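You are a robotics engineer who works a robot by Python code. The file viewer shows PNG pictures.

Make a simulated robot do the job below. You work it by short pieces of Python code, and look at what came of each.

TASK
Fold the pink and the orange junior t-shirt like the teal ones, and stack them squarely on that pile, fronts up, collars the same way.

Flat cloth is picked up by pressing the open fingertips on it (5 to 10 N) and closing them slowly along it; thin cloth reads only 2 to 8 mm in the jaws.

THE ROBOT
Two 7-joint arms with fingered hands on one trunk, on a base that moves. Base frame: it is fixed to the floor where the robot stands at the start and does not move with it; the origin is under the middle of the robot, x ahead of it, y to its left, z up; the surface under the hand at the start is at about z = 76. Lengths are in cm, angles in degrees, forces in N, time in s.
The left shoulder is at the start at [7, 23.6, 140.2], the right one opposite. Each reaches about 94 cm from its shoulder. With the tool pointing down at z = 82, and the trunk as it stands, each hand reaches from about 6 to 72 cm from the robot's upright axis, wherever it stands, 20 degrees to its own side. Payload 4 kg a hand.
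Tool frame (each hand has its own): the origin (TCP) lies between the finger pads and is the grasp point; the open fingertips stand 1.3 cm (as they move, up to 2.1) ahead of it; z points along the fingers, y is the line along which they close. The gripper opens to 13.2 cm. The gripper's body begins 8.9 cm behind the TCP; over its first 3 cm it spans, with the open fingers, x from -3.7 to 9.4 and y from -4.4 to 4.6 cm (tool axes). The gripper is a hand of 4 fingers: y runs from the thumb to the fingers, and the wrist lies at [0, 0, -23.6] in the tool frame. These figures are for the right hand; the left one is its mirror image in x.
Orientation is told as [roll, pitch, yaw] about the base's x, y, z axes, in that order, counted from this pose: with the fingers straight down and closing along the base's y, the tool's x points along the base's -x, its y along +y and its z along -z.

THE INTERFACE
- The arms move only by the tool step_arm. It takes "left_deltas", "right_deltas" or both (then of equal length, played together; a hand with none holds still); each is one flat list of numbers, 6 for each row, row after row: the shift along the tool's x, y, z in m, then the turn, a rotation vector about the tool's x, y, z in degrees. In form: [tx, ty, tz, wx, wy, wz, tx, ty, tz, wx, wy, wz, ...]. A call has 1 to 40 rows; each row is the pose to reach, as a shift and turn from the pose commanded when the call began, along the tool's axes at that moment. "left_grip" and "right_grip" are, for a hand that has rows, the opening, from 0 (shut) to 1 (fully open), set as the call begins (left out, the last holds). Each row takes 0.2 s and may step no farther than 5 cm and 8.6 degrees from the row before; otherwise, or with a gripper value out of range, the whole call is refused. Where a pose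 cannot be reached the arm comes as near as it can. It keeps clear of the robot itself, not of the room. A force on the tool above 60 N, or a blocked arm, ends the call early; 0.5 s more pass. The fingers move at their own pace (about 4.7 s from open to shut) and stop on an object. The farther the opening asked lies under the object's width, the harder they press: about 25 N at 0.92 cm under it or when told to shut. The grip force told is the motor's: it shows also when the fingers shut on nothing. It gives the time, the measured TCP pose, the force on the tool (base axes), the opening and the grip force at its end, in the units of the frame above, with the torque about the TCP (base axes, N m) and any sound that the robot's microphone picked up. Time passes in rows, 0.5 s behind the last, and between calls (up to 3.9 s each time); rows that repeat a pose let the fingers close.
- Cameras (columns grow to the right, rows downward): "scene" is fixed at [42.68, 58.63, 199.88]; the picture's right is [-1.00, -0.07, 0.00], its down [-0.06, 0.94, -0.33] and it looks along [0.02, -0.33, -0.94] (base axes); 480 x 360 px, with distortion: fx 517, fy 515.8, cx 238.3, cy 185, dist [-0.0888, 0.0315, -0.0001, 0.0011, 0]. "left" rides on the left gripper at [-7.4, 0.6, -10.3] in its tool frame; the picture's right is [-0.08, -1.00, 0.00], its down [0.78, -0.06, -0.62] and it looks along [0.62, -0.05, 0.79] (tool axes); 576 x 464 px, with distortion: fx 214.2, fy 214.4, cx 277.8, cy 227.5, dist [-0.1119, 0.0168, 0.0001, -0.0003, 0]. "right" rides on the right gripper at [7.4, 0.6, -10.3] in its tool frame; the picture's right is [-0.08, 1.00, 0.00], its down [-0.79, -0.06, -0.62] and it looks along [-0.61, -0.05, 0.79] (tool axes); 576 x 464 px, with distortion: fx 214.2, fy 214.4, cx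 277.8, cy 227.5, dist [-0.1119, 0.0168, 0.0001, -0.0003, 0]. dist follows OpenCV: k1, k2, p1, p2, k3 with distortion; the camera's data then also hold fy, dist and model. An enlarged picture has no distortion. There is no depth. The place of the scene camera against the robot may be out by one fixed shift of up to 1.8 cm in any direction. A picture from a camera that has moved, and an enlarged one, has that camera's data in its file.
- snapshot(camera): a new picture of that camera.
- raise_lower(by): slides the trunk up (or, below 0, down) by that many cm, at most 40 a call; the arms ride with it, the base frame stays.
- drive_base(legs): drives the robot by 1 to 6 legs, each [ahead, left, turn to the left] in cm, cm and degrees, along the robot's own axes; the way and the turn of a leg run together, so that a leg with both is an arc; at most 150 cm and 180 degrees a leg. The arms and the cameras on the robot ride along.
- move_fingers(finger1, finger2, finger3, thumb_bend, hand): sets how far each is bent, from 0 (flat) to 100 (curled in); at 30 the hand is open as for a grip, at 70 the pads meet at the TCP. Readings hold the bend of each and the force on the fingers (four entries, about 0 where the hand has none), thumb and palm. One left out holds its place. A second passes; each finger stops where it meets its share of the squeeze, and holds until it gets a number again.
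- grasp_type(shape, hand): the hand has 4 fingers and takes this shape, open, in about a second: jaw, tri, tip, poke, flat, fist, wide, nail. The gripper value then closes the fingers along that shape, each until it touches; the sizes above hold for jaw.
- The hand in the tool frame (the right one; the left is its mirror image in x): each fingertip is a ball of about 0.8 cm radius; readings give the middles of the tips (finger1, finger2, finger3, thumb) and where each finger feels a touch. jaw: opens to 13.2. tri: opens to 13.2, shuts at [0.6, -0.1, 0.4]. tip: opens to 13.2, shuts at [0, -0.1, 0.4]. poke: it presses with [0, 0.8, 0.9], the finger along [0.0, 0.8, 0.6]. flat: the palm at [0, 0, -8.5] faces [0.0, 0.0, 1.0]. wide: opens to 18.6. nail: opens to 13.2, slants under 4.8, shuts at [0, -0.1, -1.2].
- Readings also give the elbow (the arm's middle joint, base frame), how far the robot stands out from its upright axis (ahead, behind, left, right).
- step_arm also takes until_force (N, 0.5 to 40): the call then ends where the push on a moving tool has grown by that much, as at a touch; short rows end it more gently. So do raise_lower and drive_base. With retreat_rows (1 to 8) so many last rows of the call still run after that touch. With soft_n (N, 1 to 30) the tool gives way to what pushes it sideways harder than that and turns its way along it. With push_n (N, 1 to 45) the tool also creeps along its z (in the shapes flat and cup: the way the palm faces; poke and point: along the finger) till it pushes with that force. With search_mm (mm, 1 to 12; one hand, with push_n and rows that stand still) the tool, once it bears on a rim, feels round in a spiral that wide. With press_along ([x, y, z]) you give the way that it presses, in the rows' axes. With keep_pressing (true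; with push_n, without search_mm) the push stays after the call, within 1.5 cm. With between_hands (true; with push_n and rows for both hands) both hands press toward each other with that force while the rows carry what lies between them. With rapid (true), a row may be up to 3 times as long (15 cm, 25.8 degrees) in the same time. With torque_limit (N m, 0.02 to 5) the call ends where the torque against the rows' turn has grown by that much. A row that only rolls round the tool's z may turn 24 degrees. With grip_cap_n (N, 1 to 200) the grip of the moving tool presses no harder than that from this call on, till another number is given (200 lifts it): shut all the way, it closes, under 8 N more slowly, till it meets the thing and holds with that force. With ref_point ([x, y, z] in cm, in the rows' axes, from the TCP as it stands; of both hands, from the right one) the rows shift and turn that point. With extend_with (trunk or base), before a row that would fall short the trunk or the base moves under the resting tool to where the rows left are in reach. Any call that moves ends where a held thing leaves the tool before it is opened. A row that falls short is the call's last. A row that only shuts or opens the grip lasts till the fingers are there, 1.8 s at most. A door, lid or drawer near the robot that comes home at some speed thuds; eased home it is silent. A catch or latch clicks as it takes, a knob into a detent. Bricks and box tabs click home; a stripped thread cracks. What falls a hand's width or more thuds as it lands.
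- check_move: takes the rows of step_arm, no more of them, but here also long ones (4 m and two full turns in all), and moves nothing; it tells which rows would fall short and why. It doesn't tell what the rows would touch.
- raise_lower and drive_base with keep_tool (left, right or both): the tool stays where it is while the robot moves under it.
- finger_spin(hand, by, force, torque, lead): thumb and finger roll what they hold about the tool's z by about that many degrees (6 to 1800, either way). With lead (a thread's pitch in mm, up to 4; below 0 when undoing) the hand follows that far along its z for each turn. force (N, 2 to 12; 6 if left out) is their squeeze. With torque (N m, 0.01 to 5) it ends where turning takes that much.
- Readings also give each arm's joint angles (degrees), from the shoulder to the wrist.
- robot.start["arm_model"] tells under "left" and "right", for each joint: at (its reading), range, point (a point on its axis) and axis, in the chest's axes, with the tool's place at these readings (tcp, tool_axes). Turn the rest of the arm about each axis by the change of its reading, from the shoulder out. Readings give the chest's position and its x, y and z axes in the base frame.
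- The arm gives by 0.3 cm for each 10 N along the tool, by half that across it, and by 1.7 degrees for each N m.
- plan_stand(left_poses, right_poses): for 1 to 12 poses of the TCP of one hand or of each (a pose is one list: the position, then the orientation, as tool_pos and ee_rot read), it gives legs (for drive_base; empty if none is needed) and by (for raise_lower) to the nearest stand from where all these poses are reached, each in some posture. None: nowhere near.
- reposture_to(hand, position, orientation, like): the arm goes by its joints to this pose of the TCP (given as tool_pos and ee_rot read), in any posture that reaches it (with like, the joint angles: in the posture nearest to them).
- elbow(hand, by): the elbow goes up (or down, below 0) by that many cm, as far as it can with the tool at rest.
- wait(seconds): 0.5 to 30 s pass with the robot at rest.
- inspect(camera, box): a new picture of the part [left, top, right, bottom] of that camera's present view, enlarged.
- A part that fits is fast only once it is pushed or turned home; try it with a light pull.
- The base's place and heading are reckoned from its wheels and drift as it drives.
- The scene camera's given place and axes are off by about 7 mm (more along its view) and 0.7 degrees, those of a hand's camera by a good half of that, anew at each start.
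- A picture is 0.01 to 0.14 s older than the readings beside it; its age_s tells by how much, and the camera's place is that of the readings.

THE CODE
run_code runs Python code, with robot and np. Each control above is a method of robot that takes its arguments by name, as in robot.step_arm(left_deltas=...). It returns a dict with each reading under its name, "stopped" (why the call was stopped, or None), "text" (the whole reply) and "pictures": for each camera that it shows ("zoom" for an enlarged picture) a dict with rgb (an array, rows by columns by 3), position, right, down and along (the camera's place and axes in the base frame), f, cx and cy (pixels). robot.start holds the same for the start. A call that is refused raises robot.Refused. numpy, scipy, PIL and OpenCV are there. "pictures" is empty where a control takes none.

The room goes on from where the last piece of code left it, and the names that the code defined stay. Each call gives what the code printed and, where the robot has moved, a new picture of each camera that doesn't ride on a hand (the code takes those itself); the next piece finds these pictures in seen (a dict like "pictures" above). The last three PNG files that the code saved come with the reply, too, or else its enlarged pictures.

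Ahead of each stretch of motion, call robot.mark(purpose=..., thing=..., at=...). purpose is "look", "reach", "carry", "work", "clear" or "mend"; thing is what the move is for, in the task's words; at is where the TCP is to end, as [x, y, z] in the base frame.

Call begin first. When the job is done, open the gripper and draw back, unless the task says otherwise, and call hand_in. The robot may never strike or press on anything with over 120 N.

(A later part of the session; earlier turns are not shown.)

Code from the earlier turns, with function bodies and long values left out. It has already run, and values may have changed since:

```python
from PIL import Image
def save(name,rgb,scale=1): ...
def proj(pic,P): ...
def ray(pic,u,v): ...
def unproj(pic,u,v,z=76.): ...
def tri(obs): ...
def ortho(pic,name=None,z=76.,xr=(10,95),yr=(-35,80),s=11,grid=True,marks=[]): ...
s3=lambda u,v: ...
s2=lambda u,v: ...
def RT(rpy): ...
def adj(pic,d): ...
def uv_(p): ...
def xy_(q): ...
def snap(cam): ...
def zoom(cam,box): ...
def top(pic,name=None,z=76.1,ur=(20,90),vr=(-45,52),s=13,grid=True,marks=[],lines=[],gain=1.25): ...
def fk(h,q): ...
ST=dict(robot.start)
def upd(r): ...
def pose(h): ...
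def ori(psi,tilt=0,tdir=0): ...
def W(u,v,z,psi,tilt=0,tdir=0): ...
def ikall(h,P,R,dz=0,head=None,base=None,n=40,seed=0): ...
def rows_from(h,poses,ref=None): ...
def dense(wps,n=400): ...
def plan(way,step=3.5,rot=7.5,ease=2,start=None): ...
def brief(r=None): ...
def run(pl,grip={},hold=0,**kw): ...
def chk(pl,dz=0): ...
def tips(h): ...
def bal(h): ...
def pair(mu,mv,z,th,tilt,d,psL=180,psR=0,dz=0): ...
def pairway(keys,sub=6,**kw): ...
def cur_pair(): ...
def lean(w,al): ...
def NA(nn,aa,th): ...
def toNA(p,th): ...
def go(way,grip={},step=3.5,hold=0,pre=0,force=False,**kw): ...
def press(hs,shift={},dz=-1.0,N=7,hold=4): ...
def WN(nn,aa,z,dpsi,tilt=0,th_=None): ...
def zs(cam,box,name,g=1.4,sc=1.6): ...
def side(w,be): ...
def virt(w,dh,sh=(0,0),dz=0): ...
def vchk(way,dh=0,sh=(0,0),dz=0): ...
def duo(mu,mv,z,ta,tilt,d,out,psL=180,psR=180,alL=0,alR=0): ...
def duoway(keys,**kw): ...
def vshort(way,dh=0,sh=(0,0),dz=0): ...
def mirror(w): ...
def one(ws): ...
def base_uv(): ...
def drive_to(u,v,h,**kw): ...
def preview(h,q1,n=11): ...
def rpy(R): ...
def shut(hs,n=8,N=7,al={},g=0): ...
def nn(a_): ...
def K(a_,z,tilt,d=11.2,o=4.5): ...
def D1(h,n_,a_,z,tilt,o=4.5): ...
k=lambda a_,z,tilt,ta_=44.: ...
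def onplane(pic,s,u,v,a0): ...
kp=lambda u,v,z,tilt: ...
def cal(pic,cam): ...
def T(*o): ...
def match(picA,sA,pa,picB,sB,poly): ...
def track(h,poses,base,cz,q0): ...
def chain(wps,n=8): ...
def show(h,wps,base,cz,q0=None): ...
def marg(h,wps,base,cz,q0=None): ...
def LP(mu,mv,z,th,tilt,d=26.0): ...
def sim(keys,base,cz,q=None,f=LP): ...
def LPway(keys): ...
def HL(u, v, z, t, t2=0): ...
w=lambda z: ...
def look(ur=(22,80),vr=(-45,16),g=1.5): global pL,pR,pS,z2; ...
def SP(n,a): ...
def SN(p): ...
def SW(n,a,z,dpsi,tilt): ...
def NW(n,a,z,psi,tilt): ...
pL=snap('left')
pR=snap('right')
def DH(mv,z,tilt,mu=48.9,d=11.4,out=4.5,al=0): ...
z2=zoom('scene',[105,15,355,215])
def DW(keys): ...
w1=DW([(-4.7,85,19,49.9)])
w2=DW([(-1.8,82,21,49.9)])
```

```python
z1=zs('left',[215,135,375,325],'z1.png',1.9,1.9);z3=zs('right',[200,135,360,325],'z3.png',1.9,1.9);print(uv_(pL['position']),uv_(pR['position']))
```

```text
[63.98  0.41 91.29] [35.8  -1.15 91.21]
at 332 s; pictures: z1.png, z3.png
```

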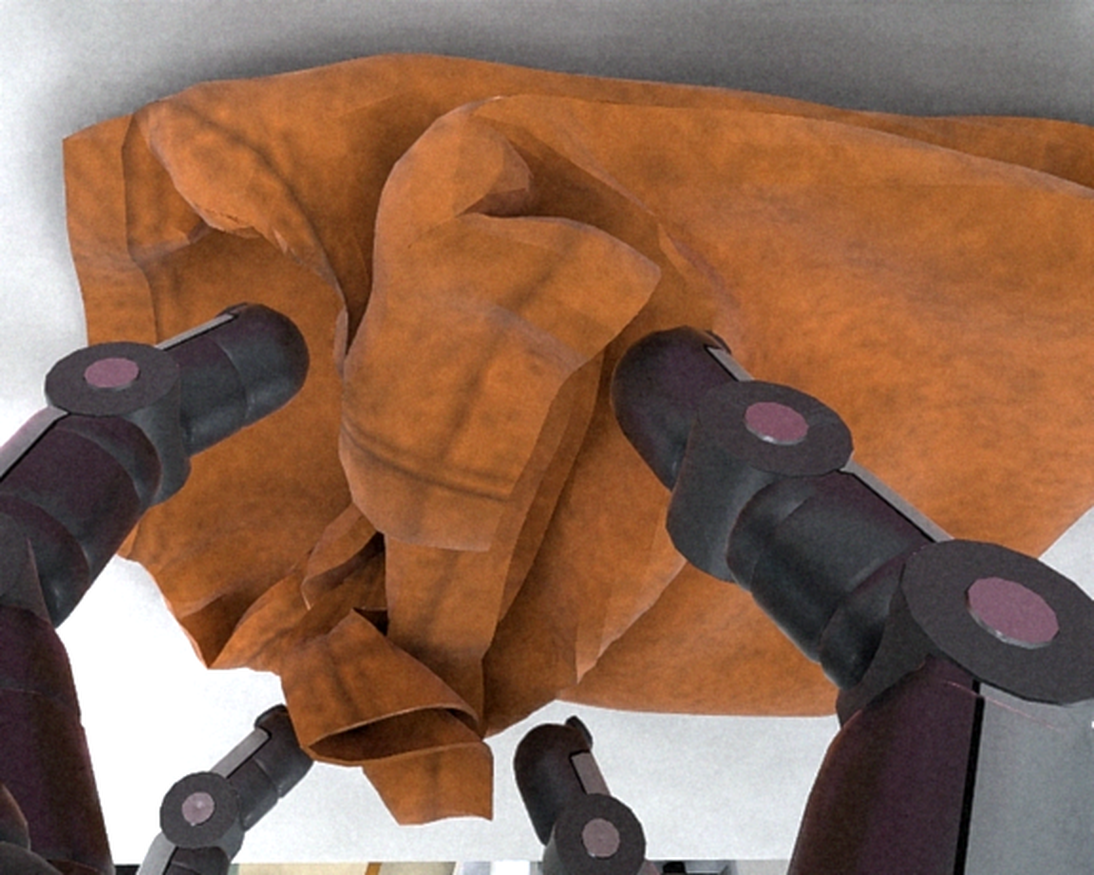

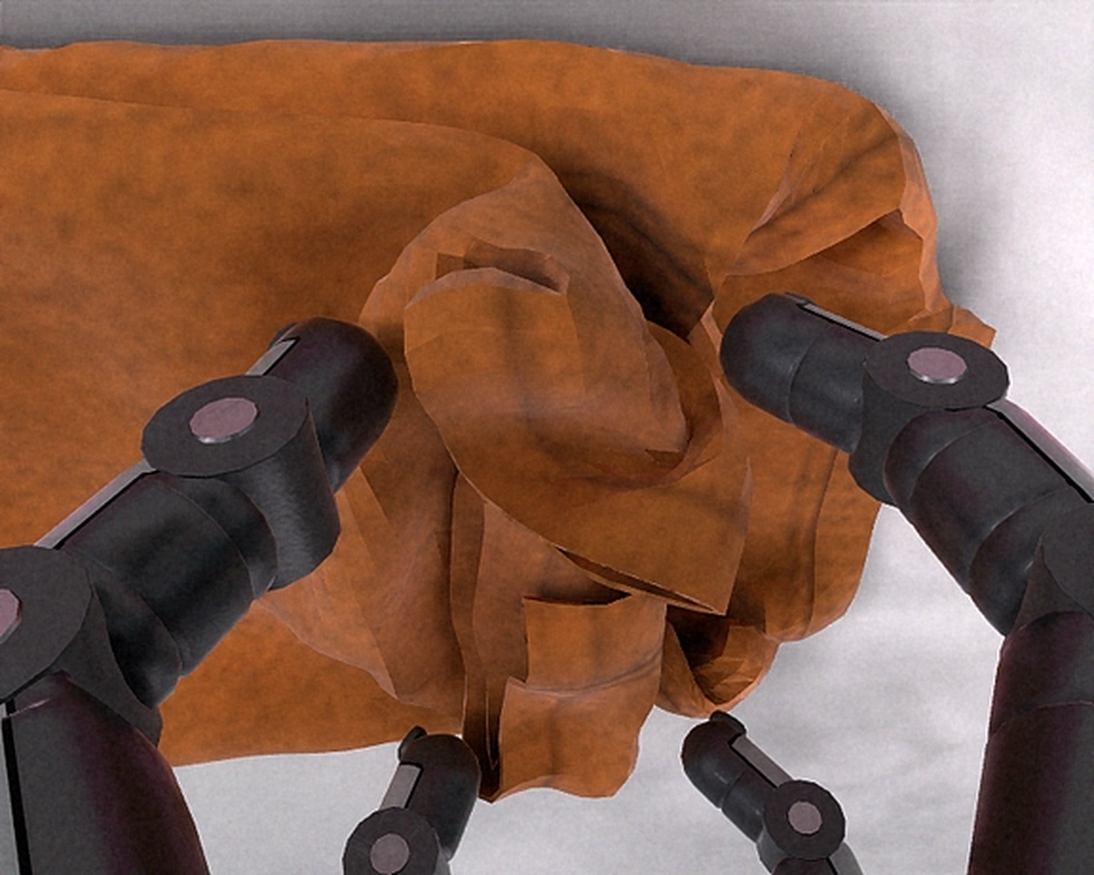

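```python
ta=-89
robot.mark(purpose='work',thing='orange t-shirt',at=list(DH(7.3,81.3,-12,49.9)['left'][0]))
r=go(DW([(-2.1,81.1,-8,49.9),(-0.5,80.9,-12,49.9),(3.5,80.9,-12,49.9),(7.0,81.0,-12,49.9)]),step=1.3)
look();top(z2,'T.png',z=78,ur=(34,64),vr=(-22,18),s=22,gain=1.5);Image.open('L.png').save('L2.png');Image.open('R.png').save('R2.png');print(tips('left'),tips('right'))
```

```text
left uvz [55.58  7.05 80.92] psi 91 z-axis [-0.08  0.21 -0.98] F [0.2, 0.1, 0.8] w 4.39 gf 0.1 ff [0.1, 0.0, 0.0, 0.0, 0.0, 0.0] 
    q [92.9, 15.4, -125.9, 86.9, -66.6, 9.9, -84.4] elb [ 54.  24. 128.]
right uvz [44.23  6.93 80.97] psi 91 z-axis [ 0.07  0.21 -0.97] F [0.1, -0.5, 0.3] w 4.42 gf 0.0 ff [0.0, 0.0, 0.1, 0.1, 0.0, 0.0] 
    q [86.1, 1.6, -116.0, 99.0, -51.6, -8.2, 70.6] elb [ 34. -24. 124.]
t 334.9 stopped None base [0.73, 13.53, -8.6] chest z 127.72
[array([57.73, 16.89, 84.05]), array([55.48, 10.12, 81.02]), array([53.19, 16.72, 84.3 ]), array([55.5 ,  4.  , 79.93])] [array([41.7 , 16.65, 84.11]), array([44.23, 10.04, 81.13]), array([46.26, 16.61, 84.49]), array([44.3 ,  4.02, 79.92])]
at 336 s; pictures: scene, T.png, L2.png, R2.png
```

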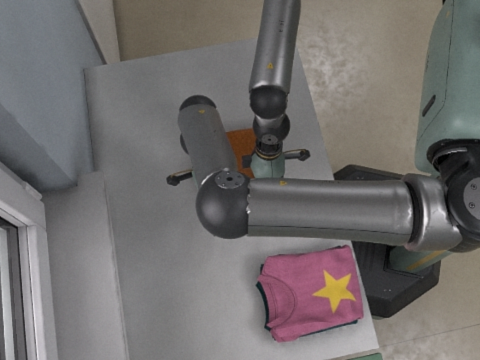

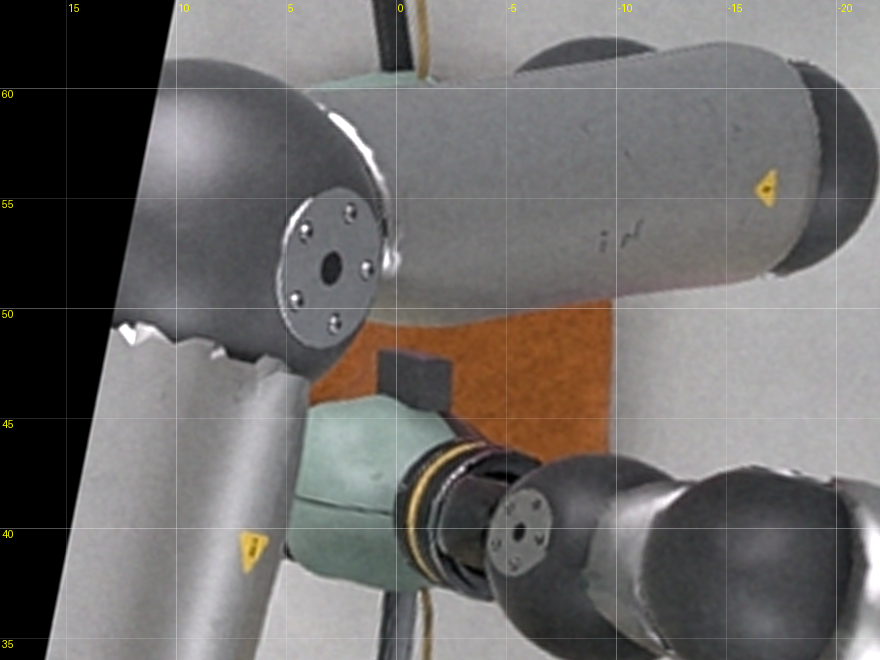

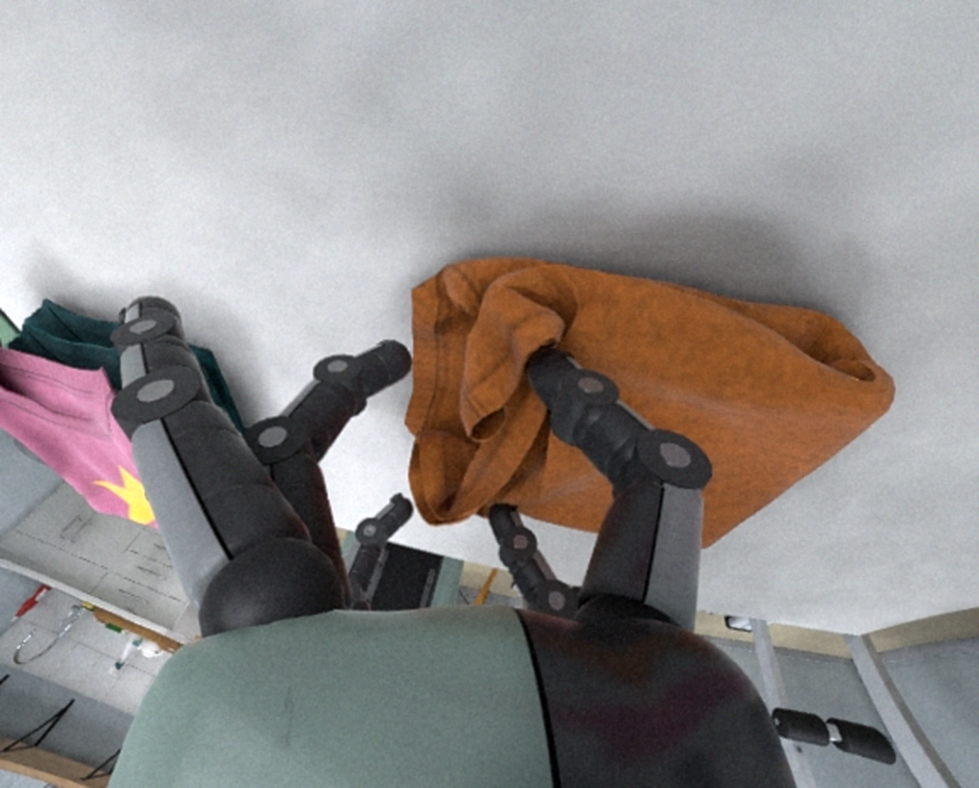

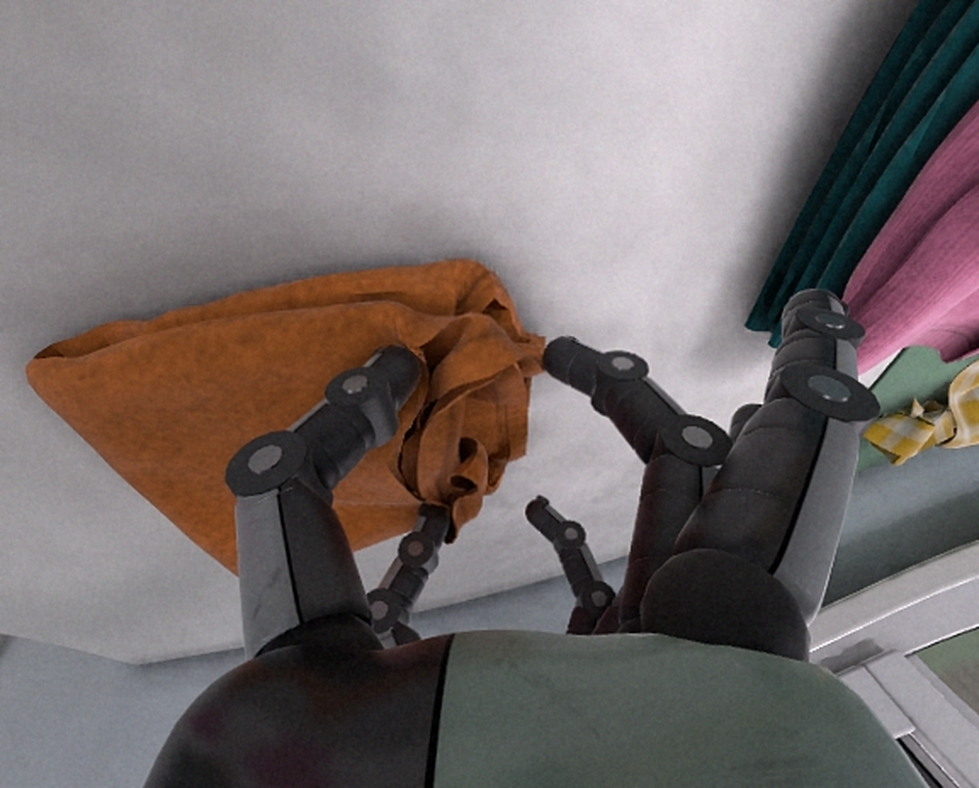

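```python
z1=zs('left',[215,135,375,325],'z1.png',1.9,1.9);z3=zs('right',[200,135,360,325],'z3.png',1.9,1.9)
top(pL,'T1.png',z=77,ur=(34,64),vr=(-20,20),s=22,gain=1.6)
print('collar far',uv_(unproj(pL,412/1.7,290/1.7,76.4)),'near',uv_(unproj(pR,545/1.7,335/1.7,76.4)))
```

```text
collar far [55.91 10.54 76.4 ] near [46.55 11.36 76.4 ]
at 337 s; pictures: z1.png, z3.png, T1.png
```

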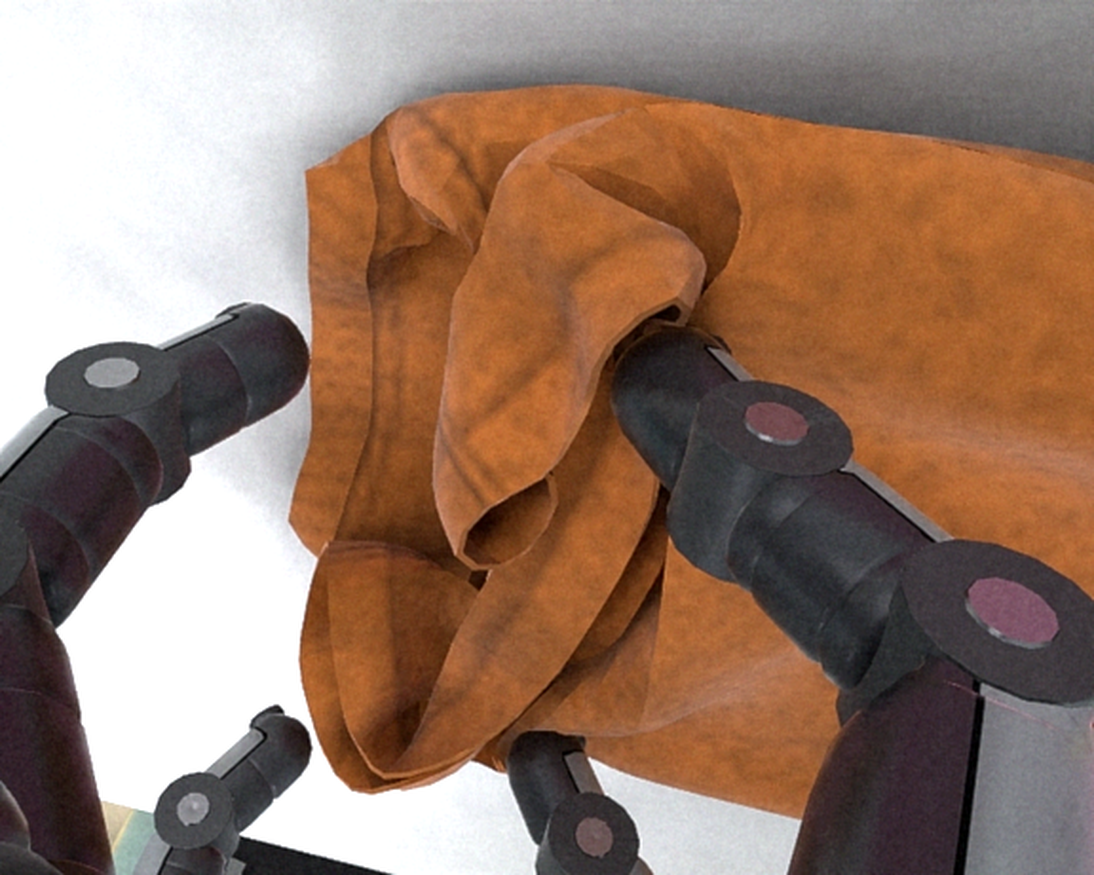

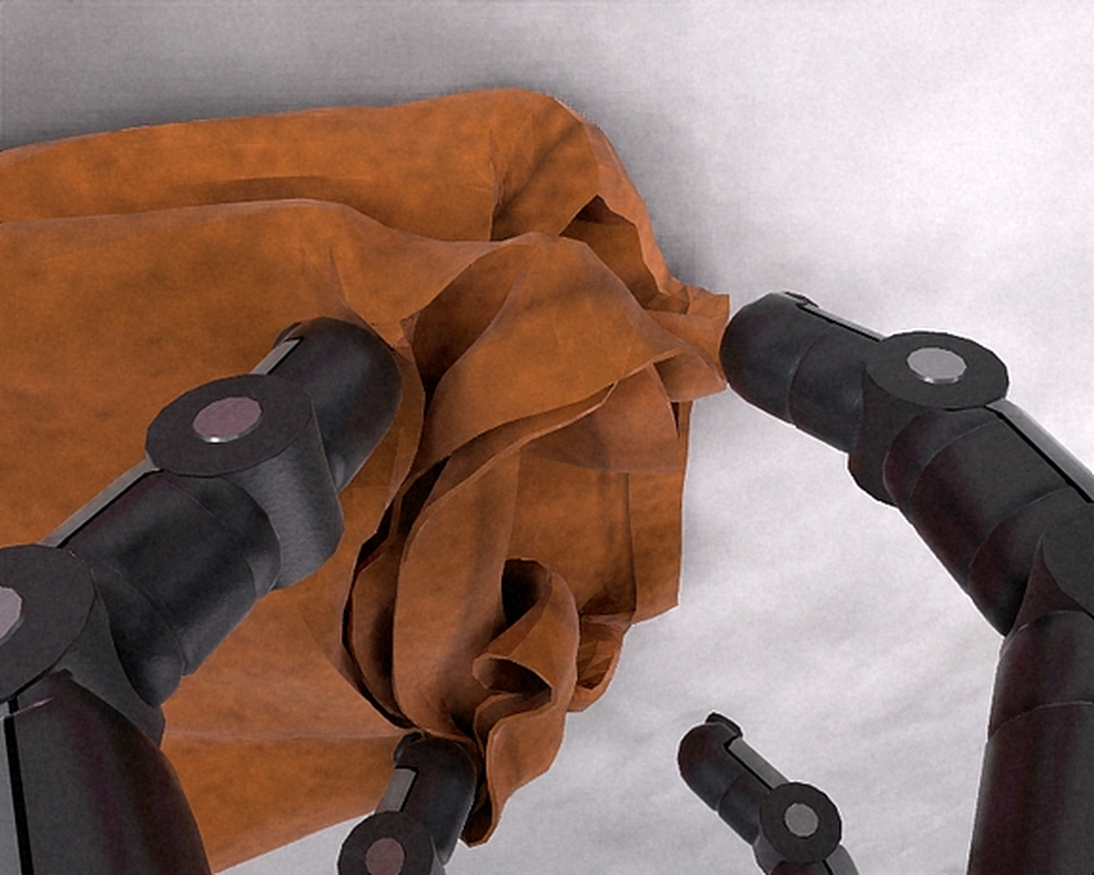

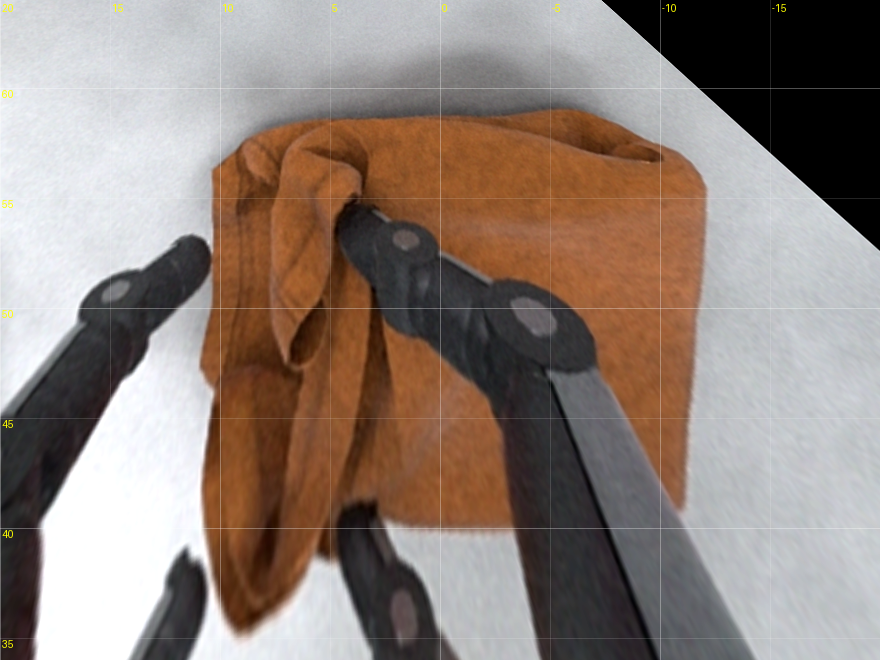

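```python
robot.mark(purpose='work',thing='orange t-shirt',at=list(DH(12.5,84.6,-18,49.9)['left'][0]))
r=go(DW([(7.6,82.6,-13,49.9),(9.2,84.3,-15,49.9),(12.3,84.6,-18,49.9)]),step=1.0)
look();top(z2,'T.png',z=78,ur=(34,64),vr=(-22,18),s=22,gain=1.5);z1=zs('left',[200,120,440,330],'z1.png',1.9,1.8);z3=zs('right',[130,120,370,330],'z3.png',1.9,1.8);print(tips('left'),tips('right'))
```

```text
left uvz [55.56 12.41 84.63] psi 91 z-axis [-0.08  0.31 -0.95] F [0.5, 0.1, 0.6] w 4.39 gf 0.1 ff [0.0, 0.0, 0.1, 0.0, 0.1, 0.0] 
    q [97.4, 19.3, -126.8, 93.5, -72.7, 11.4, -83.8] elb [ 55.  26. 130.]
right uvz [44.26 12.17 84.63] psi 91 z-axis [ 0.07  0.31 -0.95] F [0.3, -0.5, -0.2] w 4.42 gf 0.1 ff [0.0, 0.1, 0.1, 0.0, 0.0, 0.1] 
    q [86.9, -0.3, -111.4, 100.1, -50.9, -6.7, 73.7] elb [ 34. -23. 125.]
t 339.2 stopped None base [0.73, 13.53, -8.6] chest z 127.84
[array([57.75, 21.88, 88.74]), array([55.46, 15.46, 85.04]), array([53.21, 21.69, 89.  ]), array([55.47,  9.49, 83.34])] [array([41.7 , 21.55, 88.68]), array([44.25, 15.25, 85.08]), array([46.26, 21.48, 89.07]), array([44.34,  9.37, 83.3 ])]
at 339 s; pictures: scene, T.png, z1.png, z3.png
```

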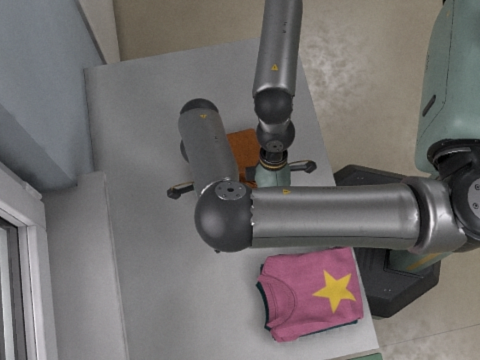

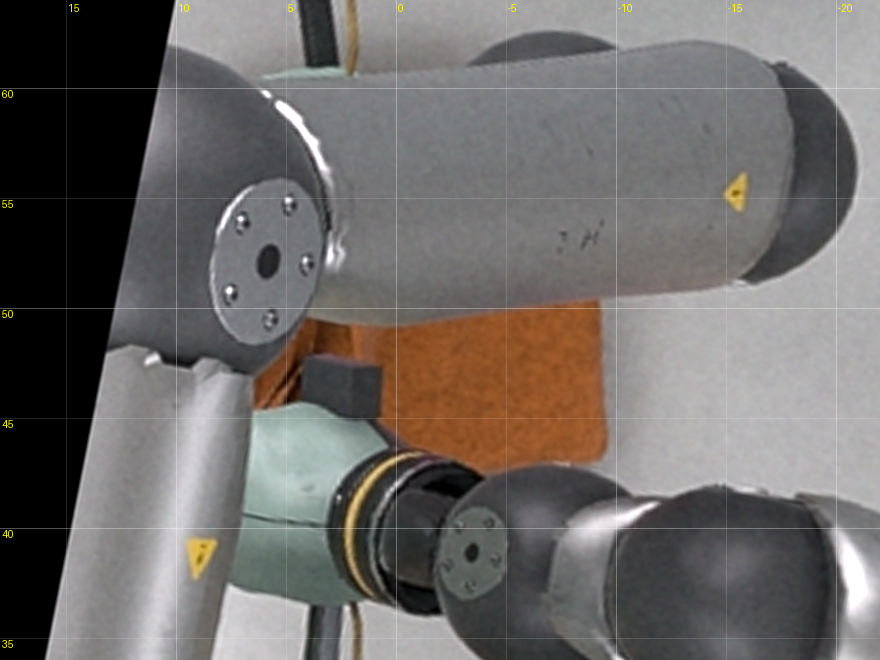

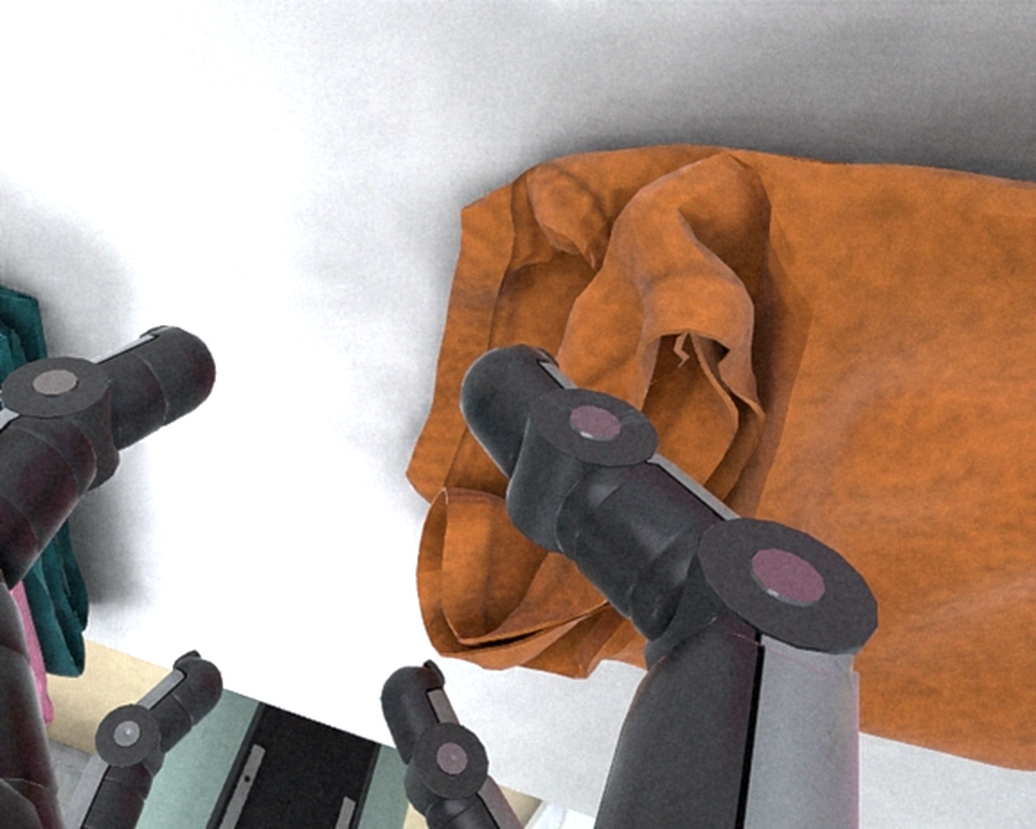

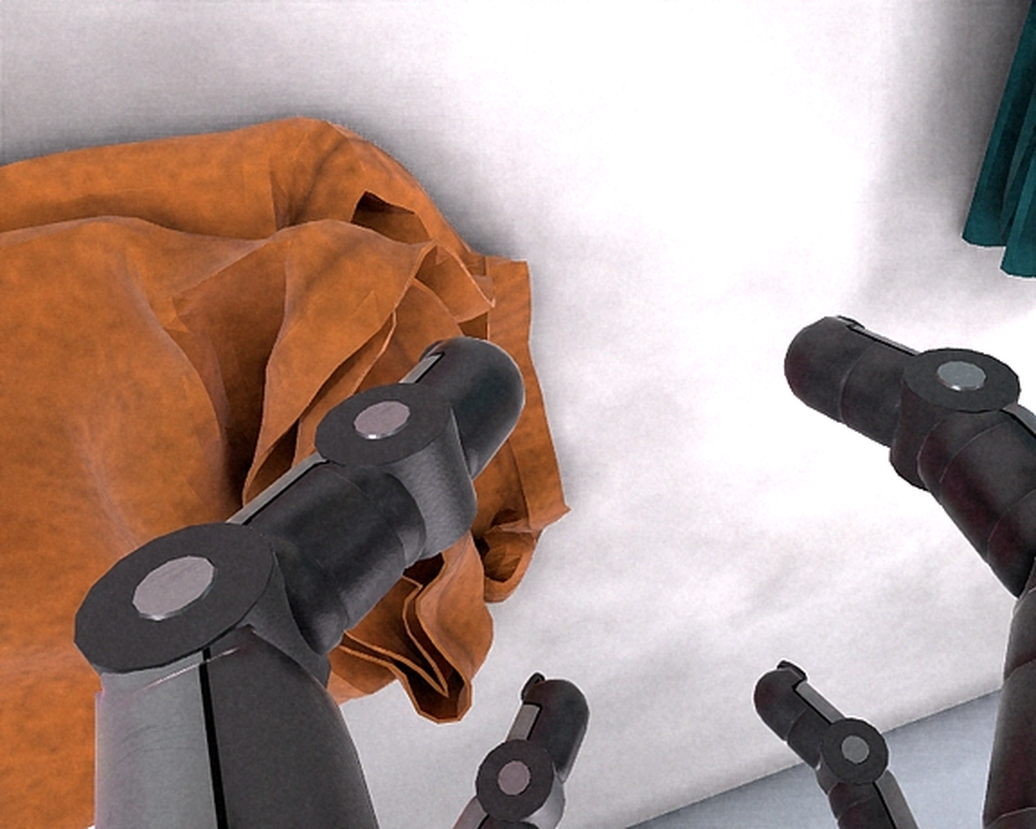

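```python
ta=-90
robot.mark(purpose='reach',thing='orange t-shirt',at=list(DH(-6,87,0,50.2)['left'][0]))
r=go(DW([(10,88.5,-14,49.9),(2,90,-7,50),(-6,88,0,50.2)]),step=3.0)
look();top(z2,'T.png',z=78,ur=(34,64),vr=(-22,18),s=22,gain=1.5);z1=zs('left',[40,110,330,330],'z1.png',1.7,1.8);z3=zs('right',[230,110,520,330],'z3.png',1.7,1.8)
```

```text
left uvz [55.85 -5.96 88.08] psi 90 z-axis [-0.08  0.   -1.  ] F [0.0, 0.5, 0.0] w 4.39 gf 0.1 ff [0.0, 0.0, 0.0, 0.0, 0.0, 0.0] 
    q [96.7, 9.2, -116.7, 80.1, -65.4, 15.0, -84.9] elb [ 53.  20. 130.]
right uvz [44.55 -5.95 87.95] psi 90 z-axis [ 0.07  0.01 -1.  ] F [0.1, 0.1, -0.3] w 4.42 gf 0.1 ff [0.0, 0.0, 0.0, 0.0, 0.1, 0.0] 
    q [98.8, 11.2, -115.9, 108.4, -62.8, -3.4, 71.8] elb [ 31. -29. 132.]
t 342.3 stopped None base [0.73, 13.53, -8.6] chest z 127.68
at 342 s; pictures: scene, T.png, z1.png, z3.png
```

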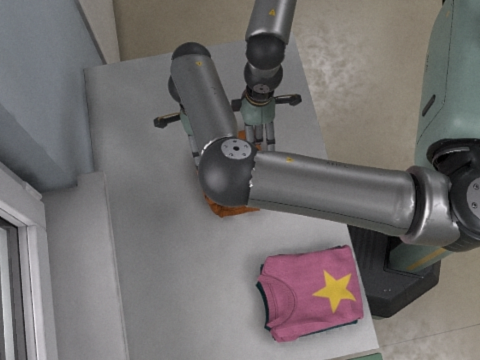

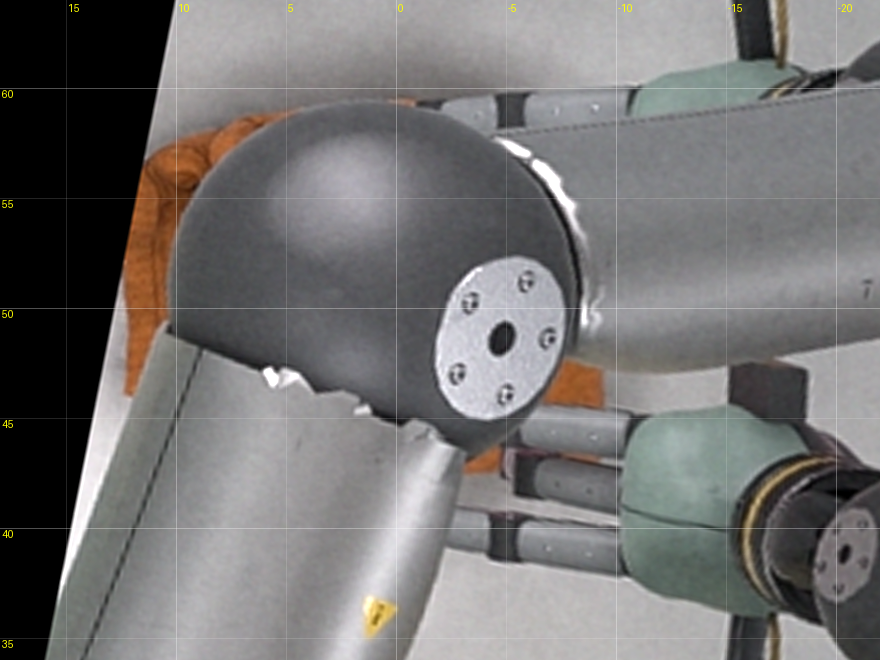

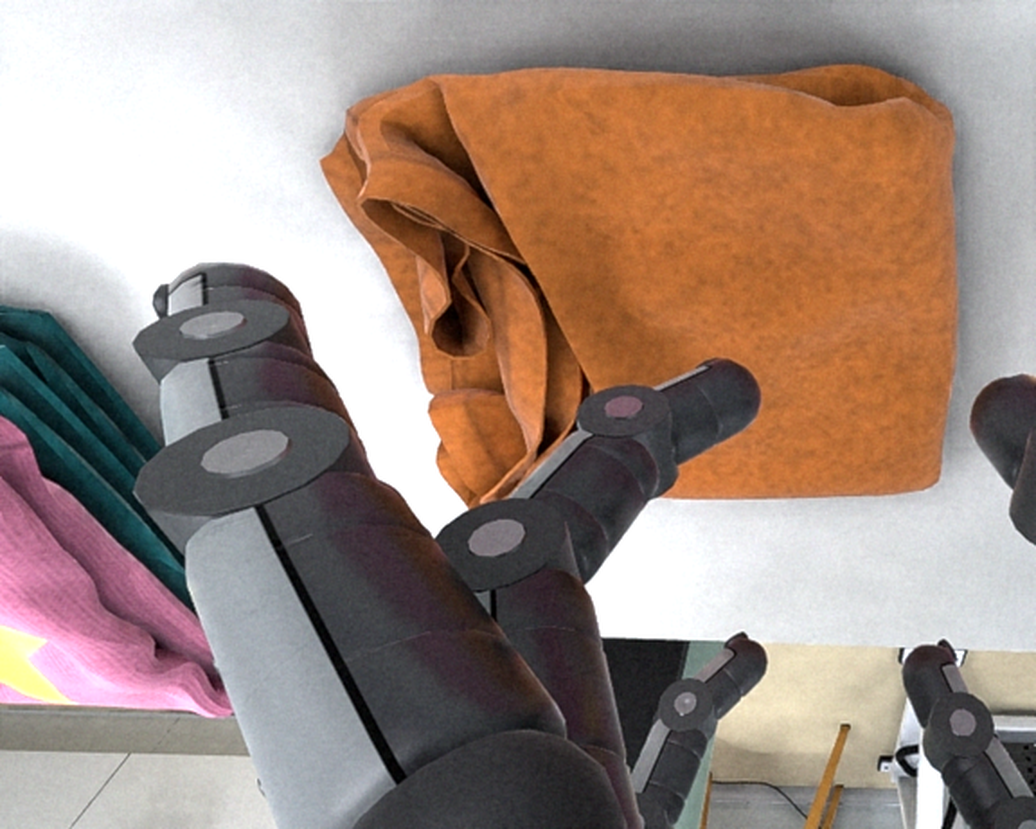

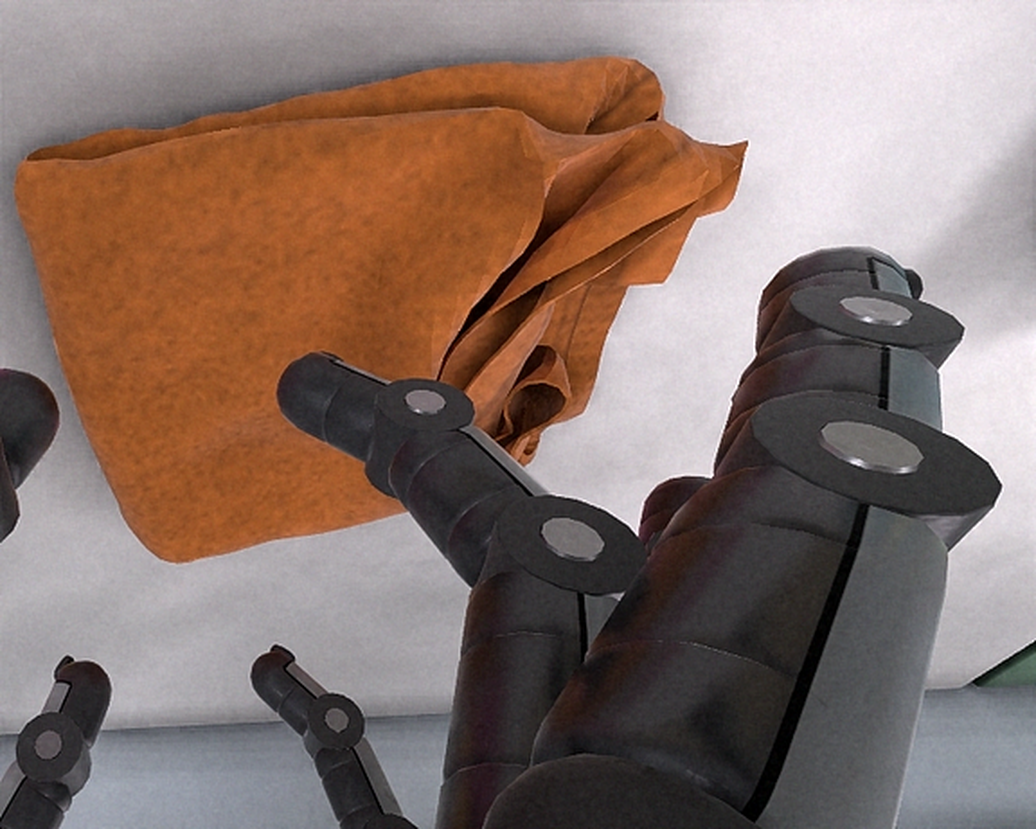

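```python
top(pL,'T1.png',z=77.5,ur=(34,64),vr=(-18,18),s=24,gain=1.5);top(pR,'T2.png',z=77.5,ur=(34,64),vr=(-18,18),s=24,gain=1.5)
print(T((z1,1.8,948,118),(z3,1.8,165,558)),T((z1,1.8,937,487),(z3,1.8,20,168)),T((z1,1.8,320,161),(z3,1.8,584,412)))
```

```text
(array([59.3 , -7.29, 80.21]), array([0.71, 0.71])) (array([ 43.14, -10.12,  77.49]), array([0.18, 0.18])) (array([55.41, 11.55, 76.47]), array([0.2, 0.2]))
at 342 s; pictures: T1.png, T2.png
```

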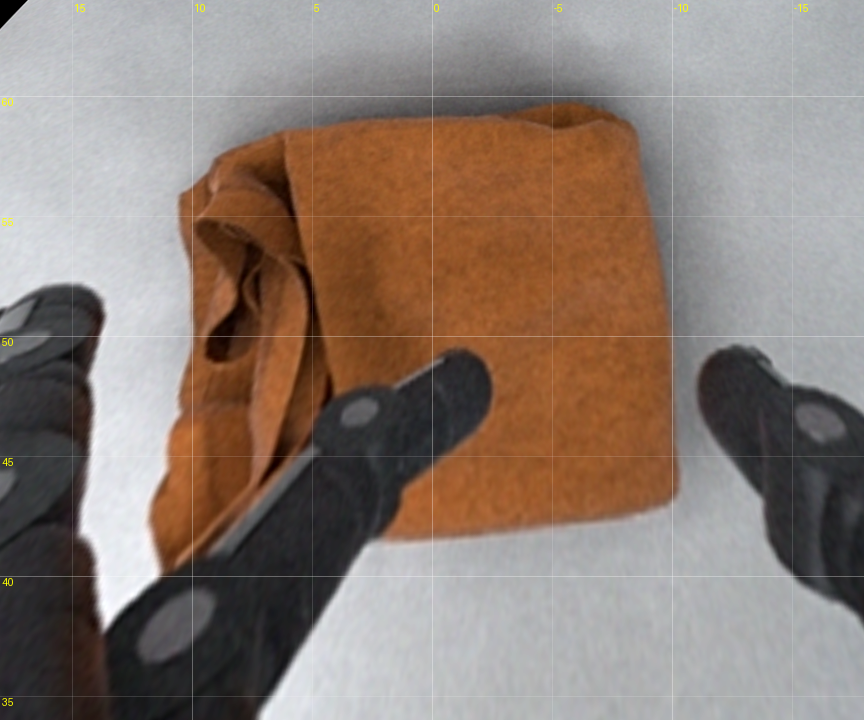

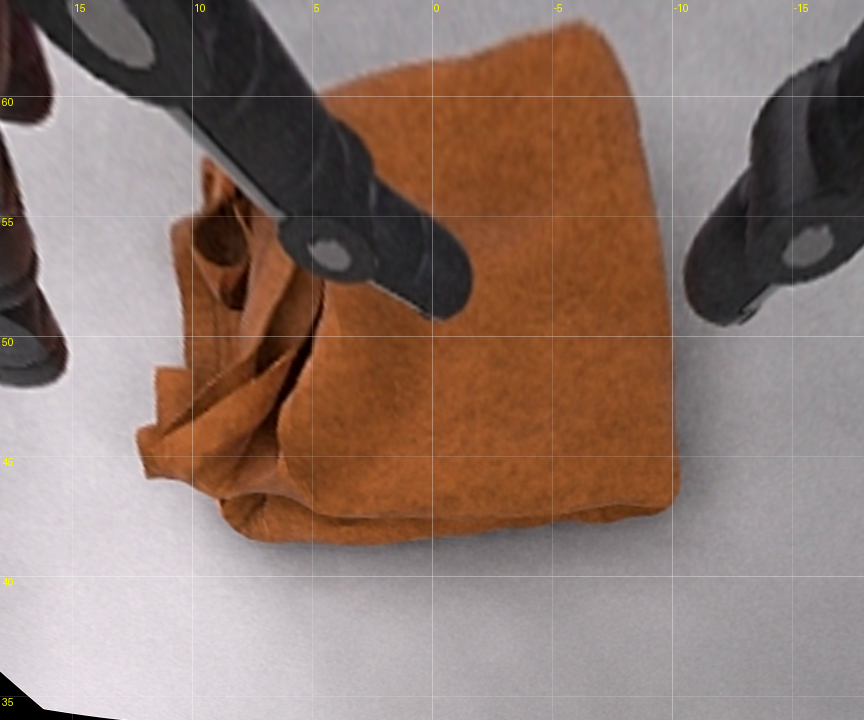

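```python
ta=-85
robot.mark(purpose='reach',thing='orange t-shirt',at=list(DH(-7.1,78,-3,50.9)['left'][0]))
for h in('left','right'): upd(robot.move_fingers(hand=h,finger1=69,finger2=69,finger3=69,thumb_bend=51))
r=go(DW([(-7.1,82.5,-3,50.9)]),step=.9)
print(ST['left_bend'],ST['right_bend']);print(tips('left'),tips('right'))
pL=snap('left');pR=snap('right')
m=[t[:2] for t in tips('left')+tips('right')]
top(pL,'T1.png',z=77.3,ur=(38,64),vr=(-16,10),s=28,gain=1.5,marks=m);top(pR,'T2.png',z=77.3,ur=(38,64),vr=(-16,10),s=28,gain=1.5,marks=m);0
```

```text
left uvz [56.51 -6.65 82.42] psi 95 z-axis [-0.09  0.04 -0.99] F [0.0, 0.2, 0.1] w 4.08 gf 0.1 ff [0.1, 0.0, 0.1, 0.0, 0.0, 0.0] 
    q [90.1, 3.5, -119.7, 68.5, -64.5, 15.5, -84.0] elb [ 52.  17. 126.]
right uvz [45.29 -7.67 82.45] psi 95 z-axis [ 0.08  0.05 -1.  ] F [0.0, 0.1, 0.1] w 4.11 gf 0.0 ff [0.0, 0.0, 0.1, 0.0, 0.1, 0.0] 
    q [92.9, 13.7, -120.1, 103.2, -56.0, -6.4, 58.9] elb [ 31. -31. 128.]
t 347.1 stopped None base [0.73, 13.53, -8.6] chest z 127.68
[69.0, 69.0, 69.0, 51.0] [69.0, 69.0, 69.0, 51.0]
[array([58.71, -5.41, 81.69]), array([56.35, -5.77, 81.99]), array([54.07, -5.89, 82.17]), array([ 56.84, -10.69,  81.83])] [array([42.97, -6.8 , 81.72]), array([45.28, -6.66, 81.98]), array([47.56, -6.39, 82.16]), array([ 45.72, -11.71,  81.93])]
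at 347 s; pictures: scene, T1.png, T2.png
```

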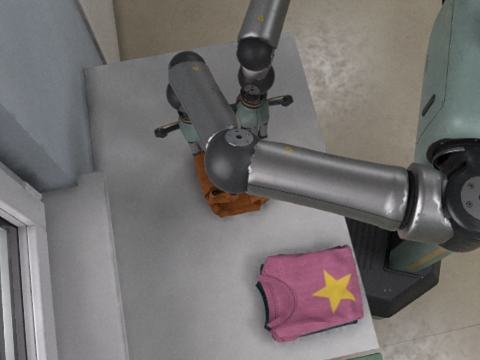

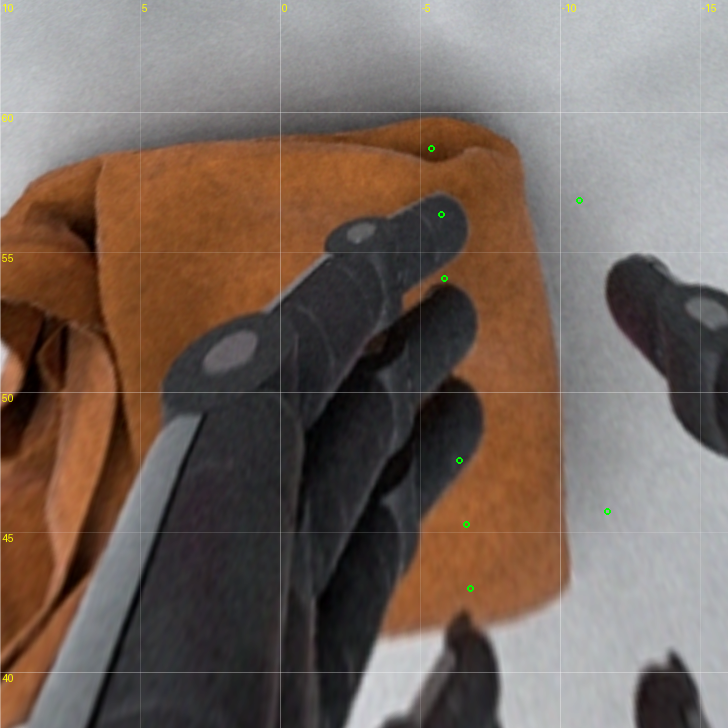

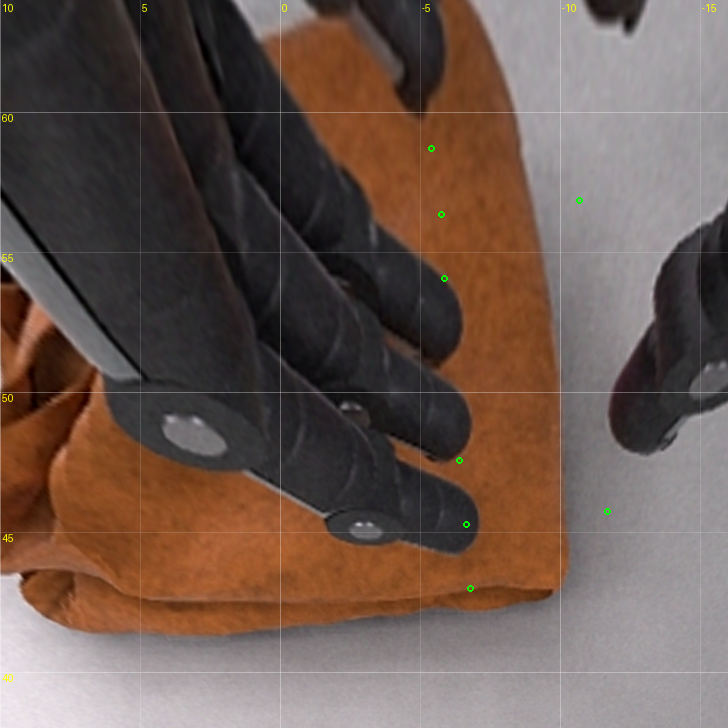

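```python
r=go(DW([(-7.1,79.9,-4,50.85)]),step=1.5)
r=press(['left','right'],dz=-1.4,N=8,hold=4);print(tips('left'),tips('right'))
z1=zs('left',[190,130,370,274],'z1.png',1.6,1.4);z3=zs('right',[190,130,370,274],'z3.png',1.6,1.4)
```

```text
left uvz [56.46 -6.63 79.95] psi 95 z-axis [-0.08  0.06 -0.99] F [-0.2, 0.0, 0.3] w 4.08 gf 0.0 ff [0.0, 0.1, 0.0, 0.1, 0.1, 0.1] 
    q [87.2, 1.0, -121.8, 64.1, -63.4, 15.3, -85.4] elb [ 51.  16. 125.]
right uvz [45.17 -7.57 79.98] psi 95 z-axis [ 0.08  0.08 -0.99] F [0.2, 0.2, 0.1] w 4.11 gf 0.1 ff [0.0, 0.0, 0.0, 0.0, 0.0, 0.0] 
    q [89.8, 13.8, -121.7, 100.7, -52.7, -7.9, 56.3] elb [ 31. -31. 126.]
t 348.4 stopped None base [0.73, 13.53, -8.6] chest z 127.98
left z 78.0 F [-0.3, 1.5, 7.7] centre of press [-0.76  0.42]
right z 77.89 F [-0.2, -0.2, 7.1] centre of press [-0.38  0.95]
[array([58.7 , -5.44, 77.44]), array([56.32, -5.7 , 77.59]), array([54.03, -5.81, 77.74]), array([ 56.78, -10.61,  77.33])] [array([42.91, -6.59, 77.32]), array([45.17, -6.35, 77.53]), array([47.53, -6.24, 77.66]), array([ 45.68, -11.35,  77.25])]
at 350 s; pictures: scene, z1.png, z3.png
```

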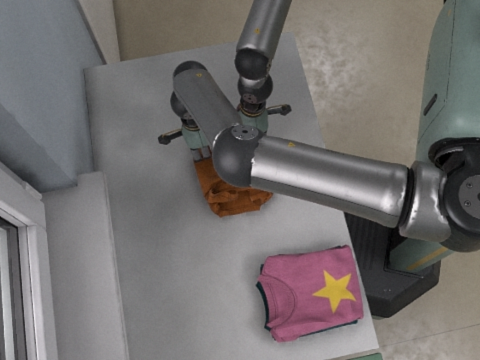

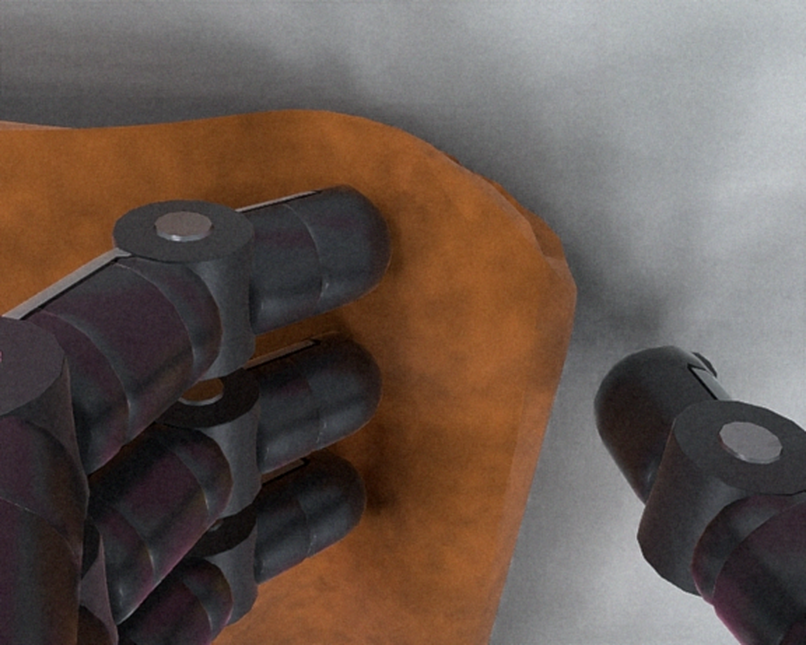

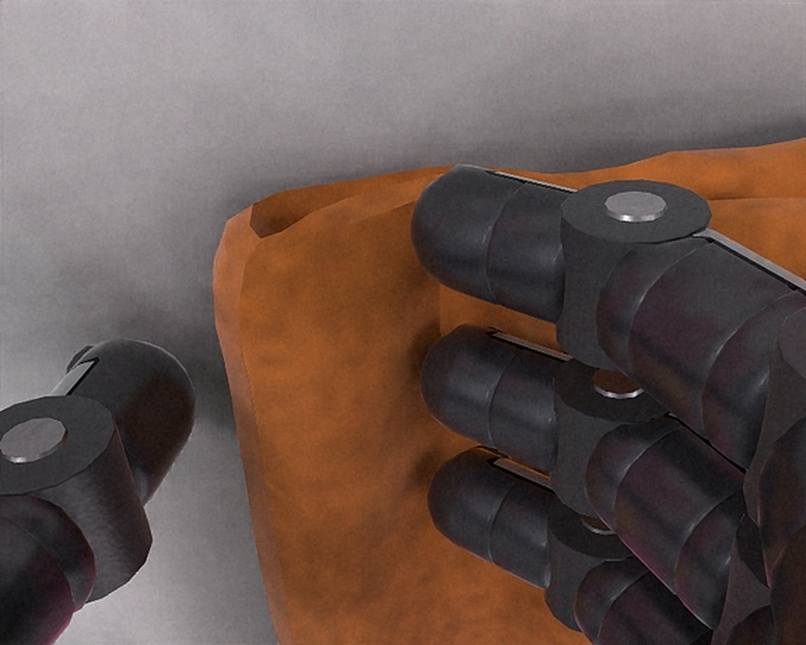

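```python
for h in('left','right'): upd(robot.move_fingers(hand=h,thumb_bend=76))
r=run({h:[pose(h)] for h in('left','right')},hold=4);brief();print(ST['left_bend'],ST['right_bend'])
z1=zs('left',[190,130,370,274],'z1.png',1.6,1.4);z3=zs('right',[190,130,370,274],'z3.png',1.6,1.4)
```

```text
left uvz [56.45 -6.71 78.05] psi 95 z-axis [-0.08  0.06 -0.99] F [0.7, -0.4, 7.9] w 1.51 gf 0.1 ff [0.0, 0.0, 0.0, 0.0, 0.1, 0.0] 
    q [85.1, -0.2, -122.9, 61.2, -62.1, 15.0, -86.3] elb [ 51.  15. 123.]
right uvz [45.28 -7.5  78.  ] psi 95 z-axis [ 0.08  0.08 -0.99] F [0.5, -1.9, 9.7] w 1.59 gf 0.0 ff [0.1, 0.0, 0.0, 0.0, 0.1, 0.0] 
    q [87.3, 13.2, -122.4, 97.7, -51.2, -8.2, 54.2] elb [ 31. -30. 125.]
t 353.9 stopped None base [0.73, 13.53, -8.6] chest z 128.01
[68.0, 66.0, 67.0, 69.0] [68.0, 66.0, 68.0, 69.0]
at 355 s; pictures: scene, z1.png, z3.png
```

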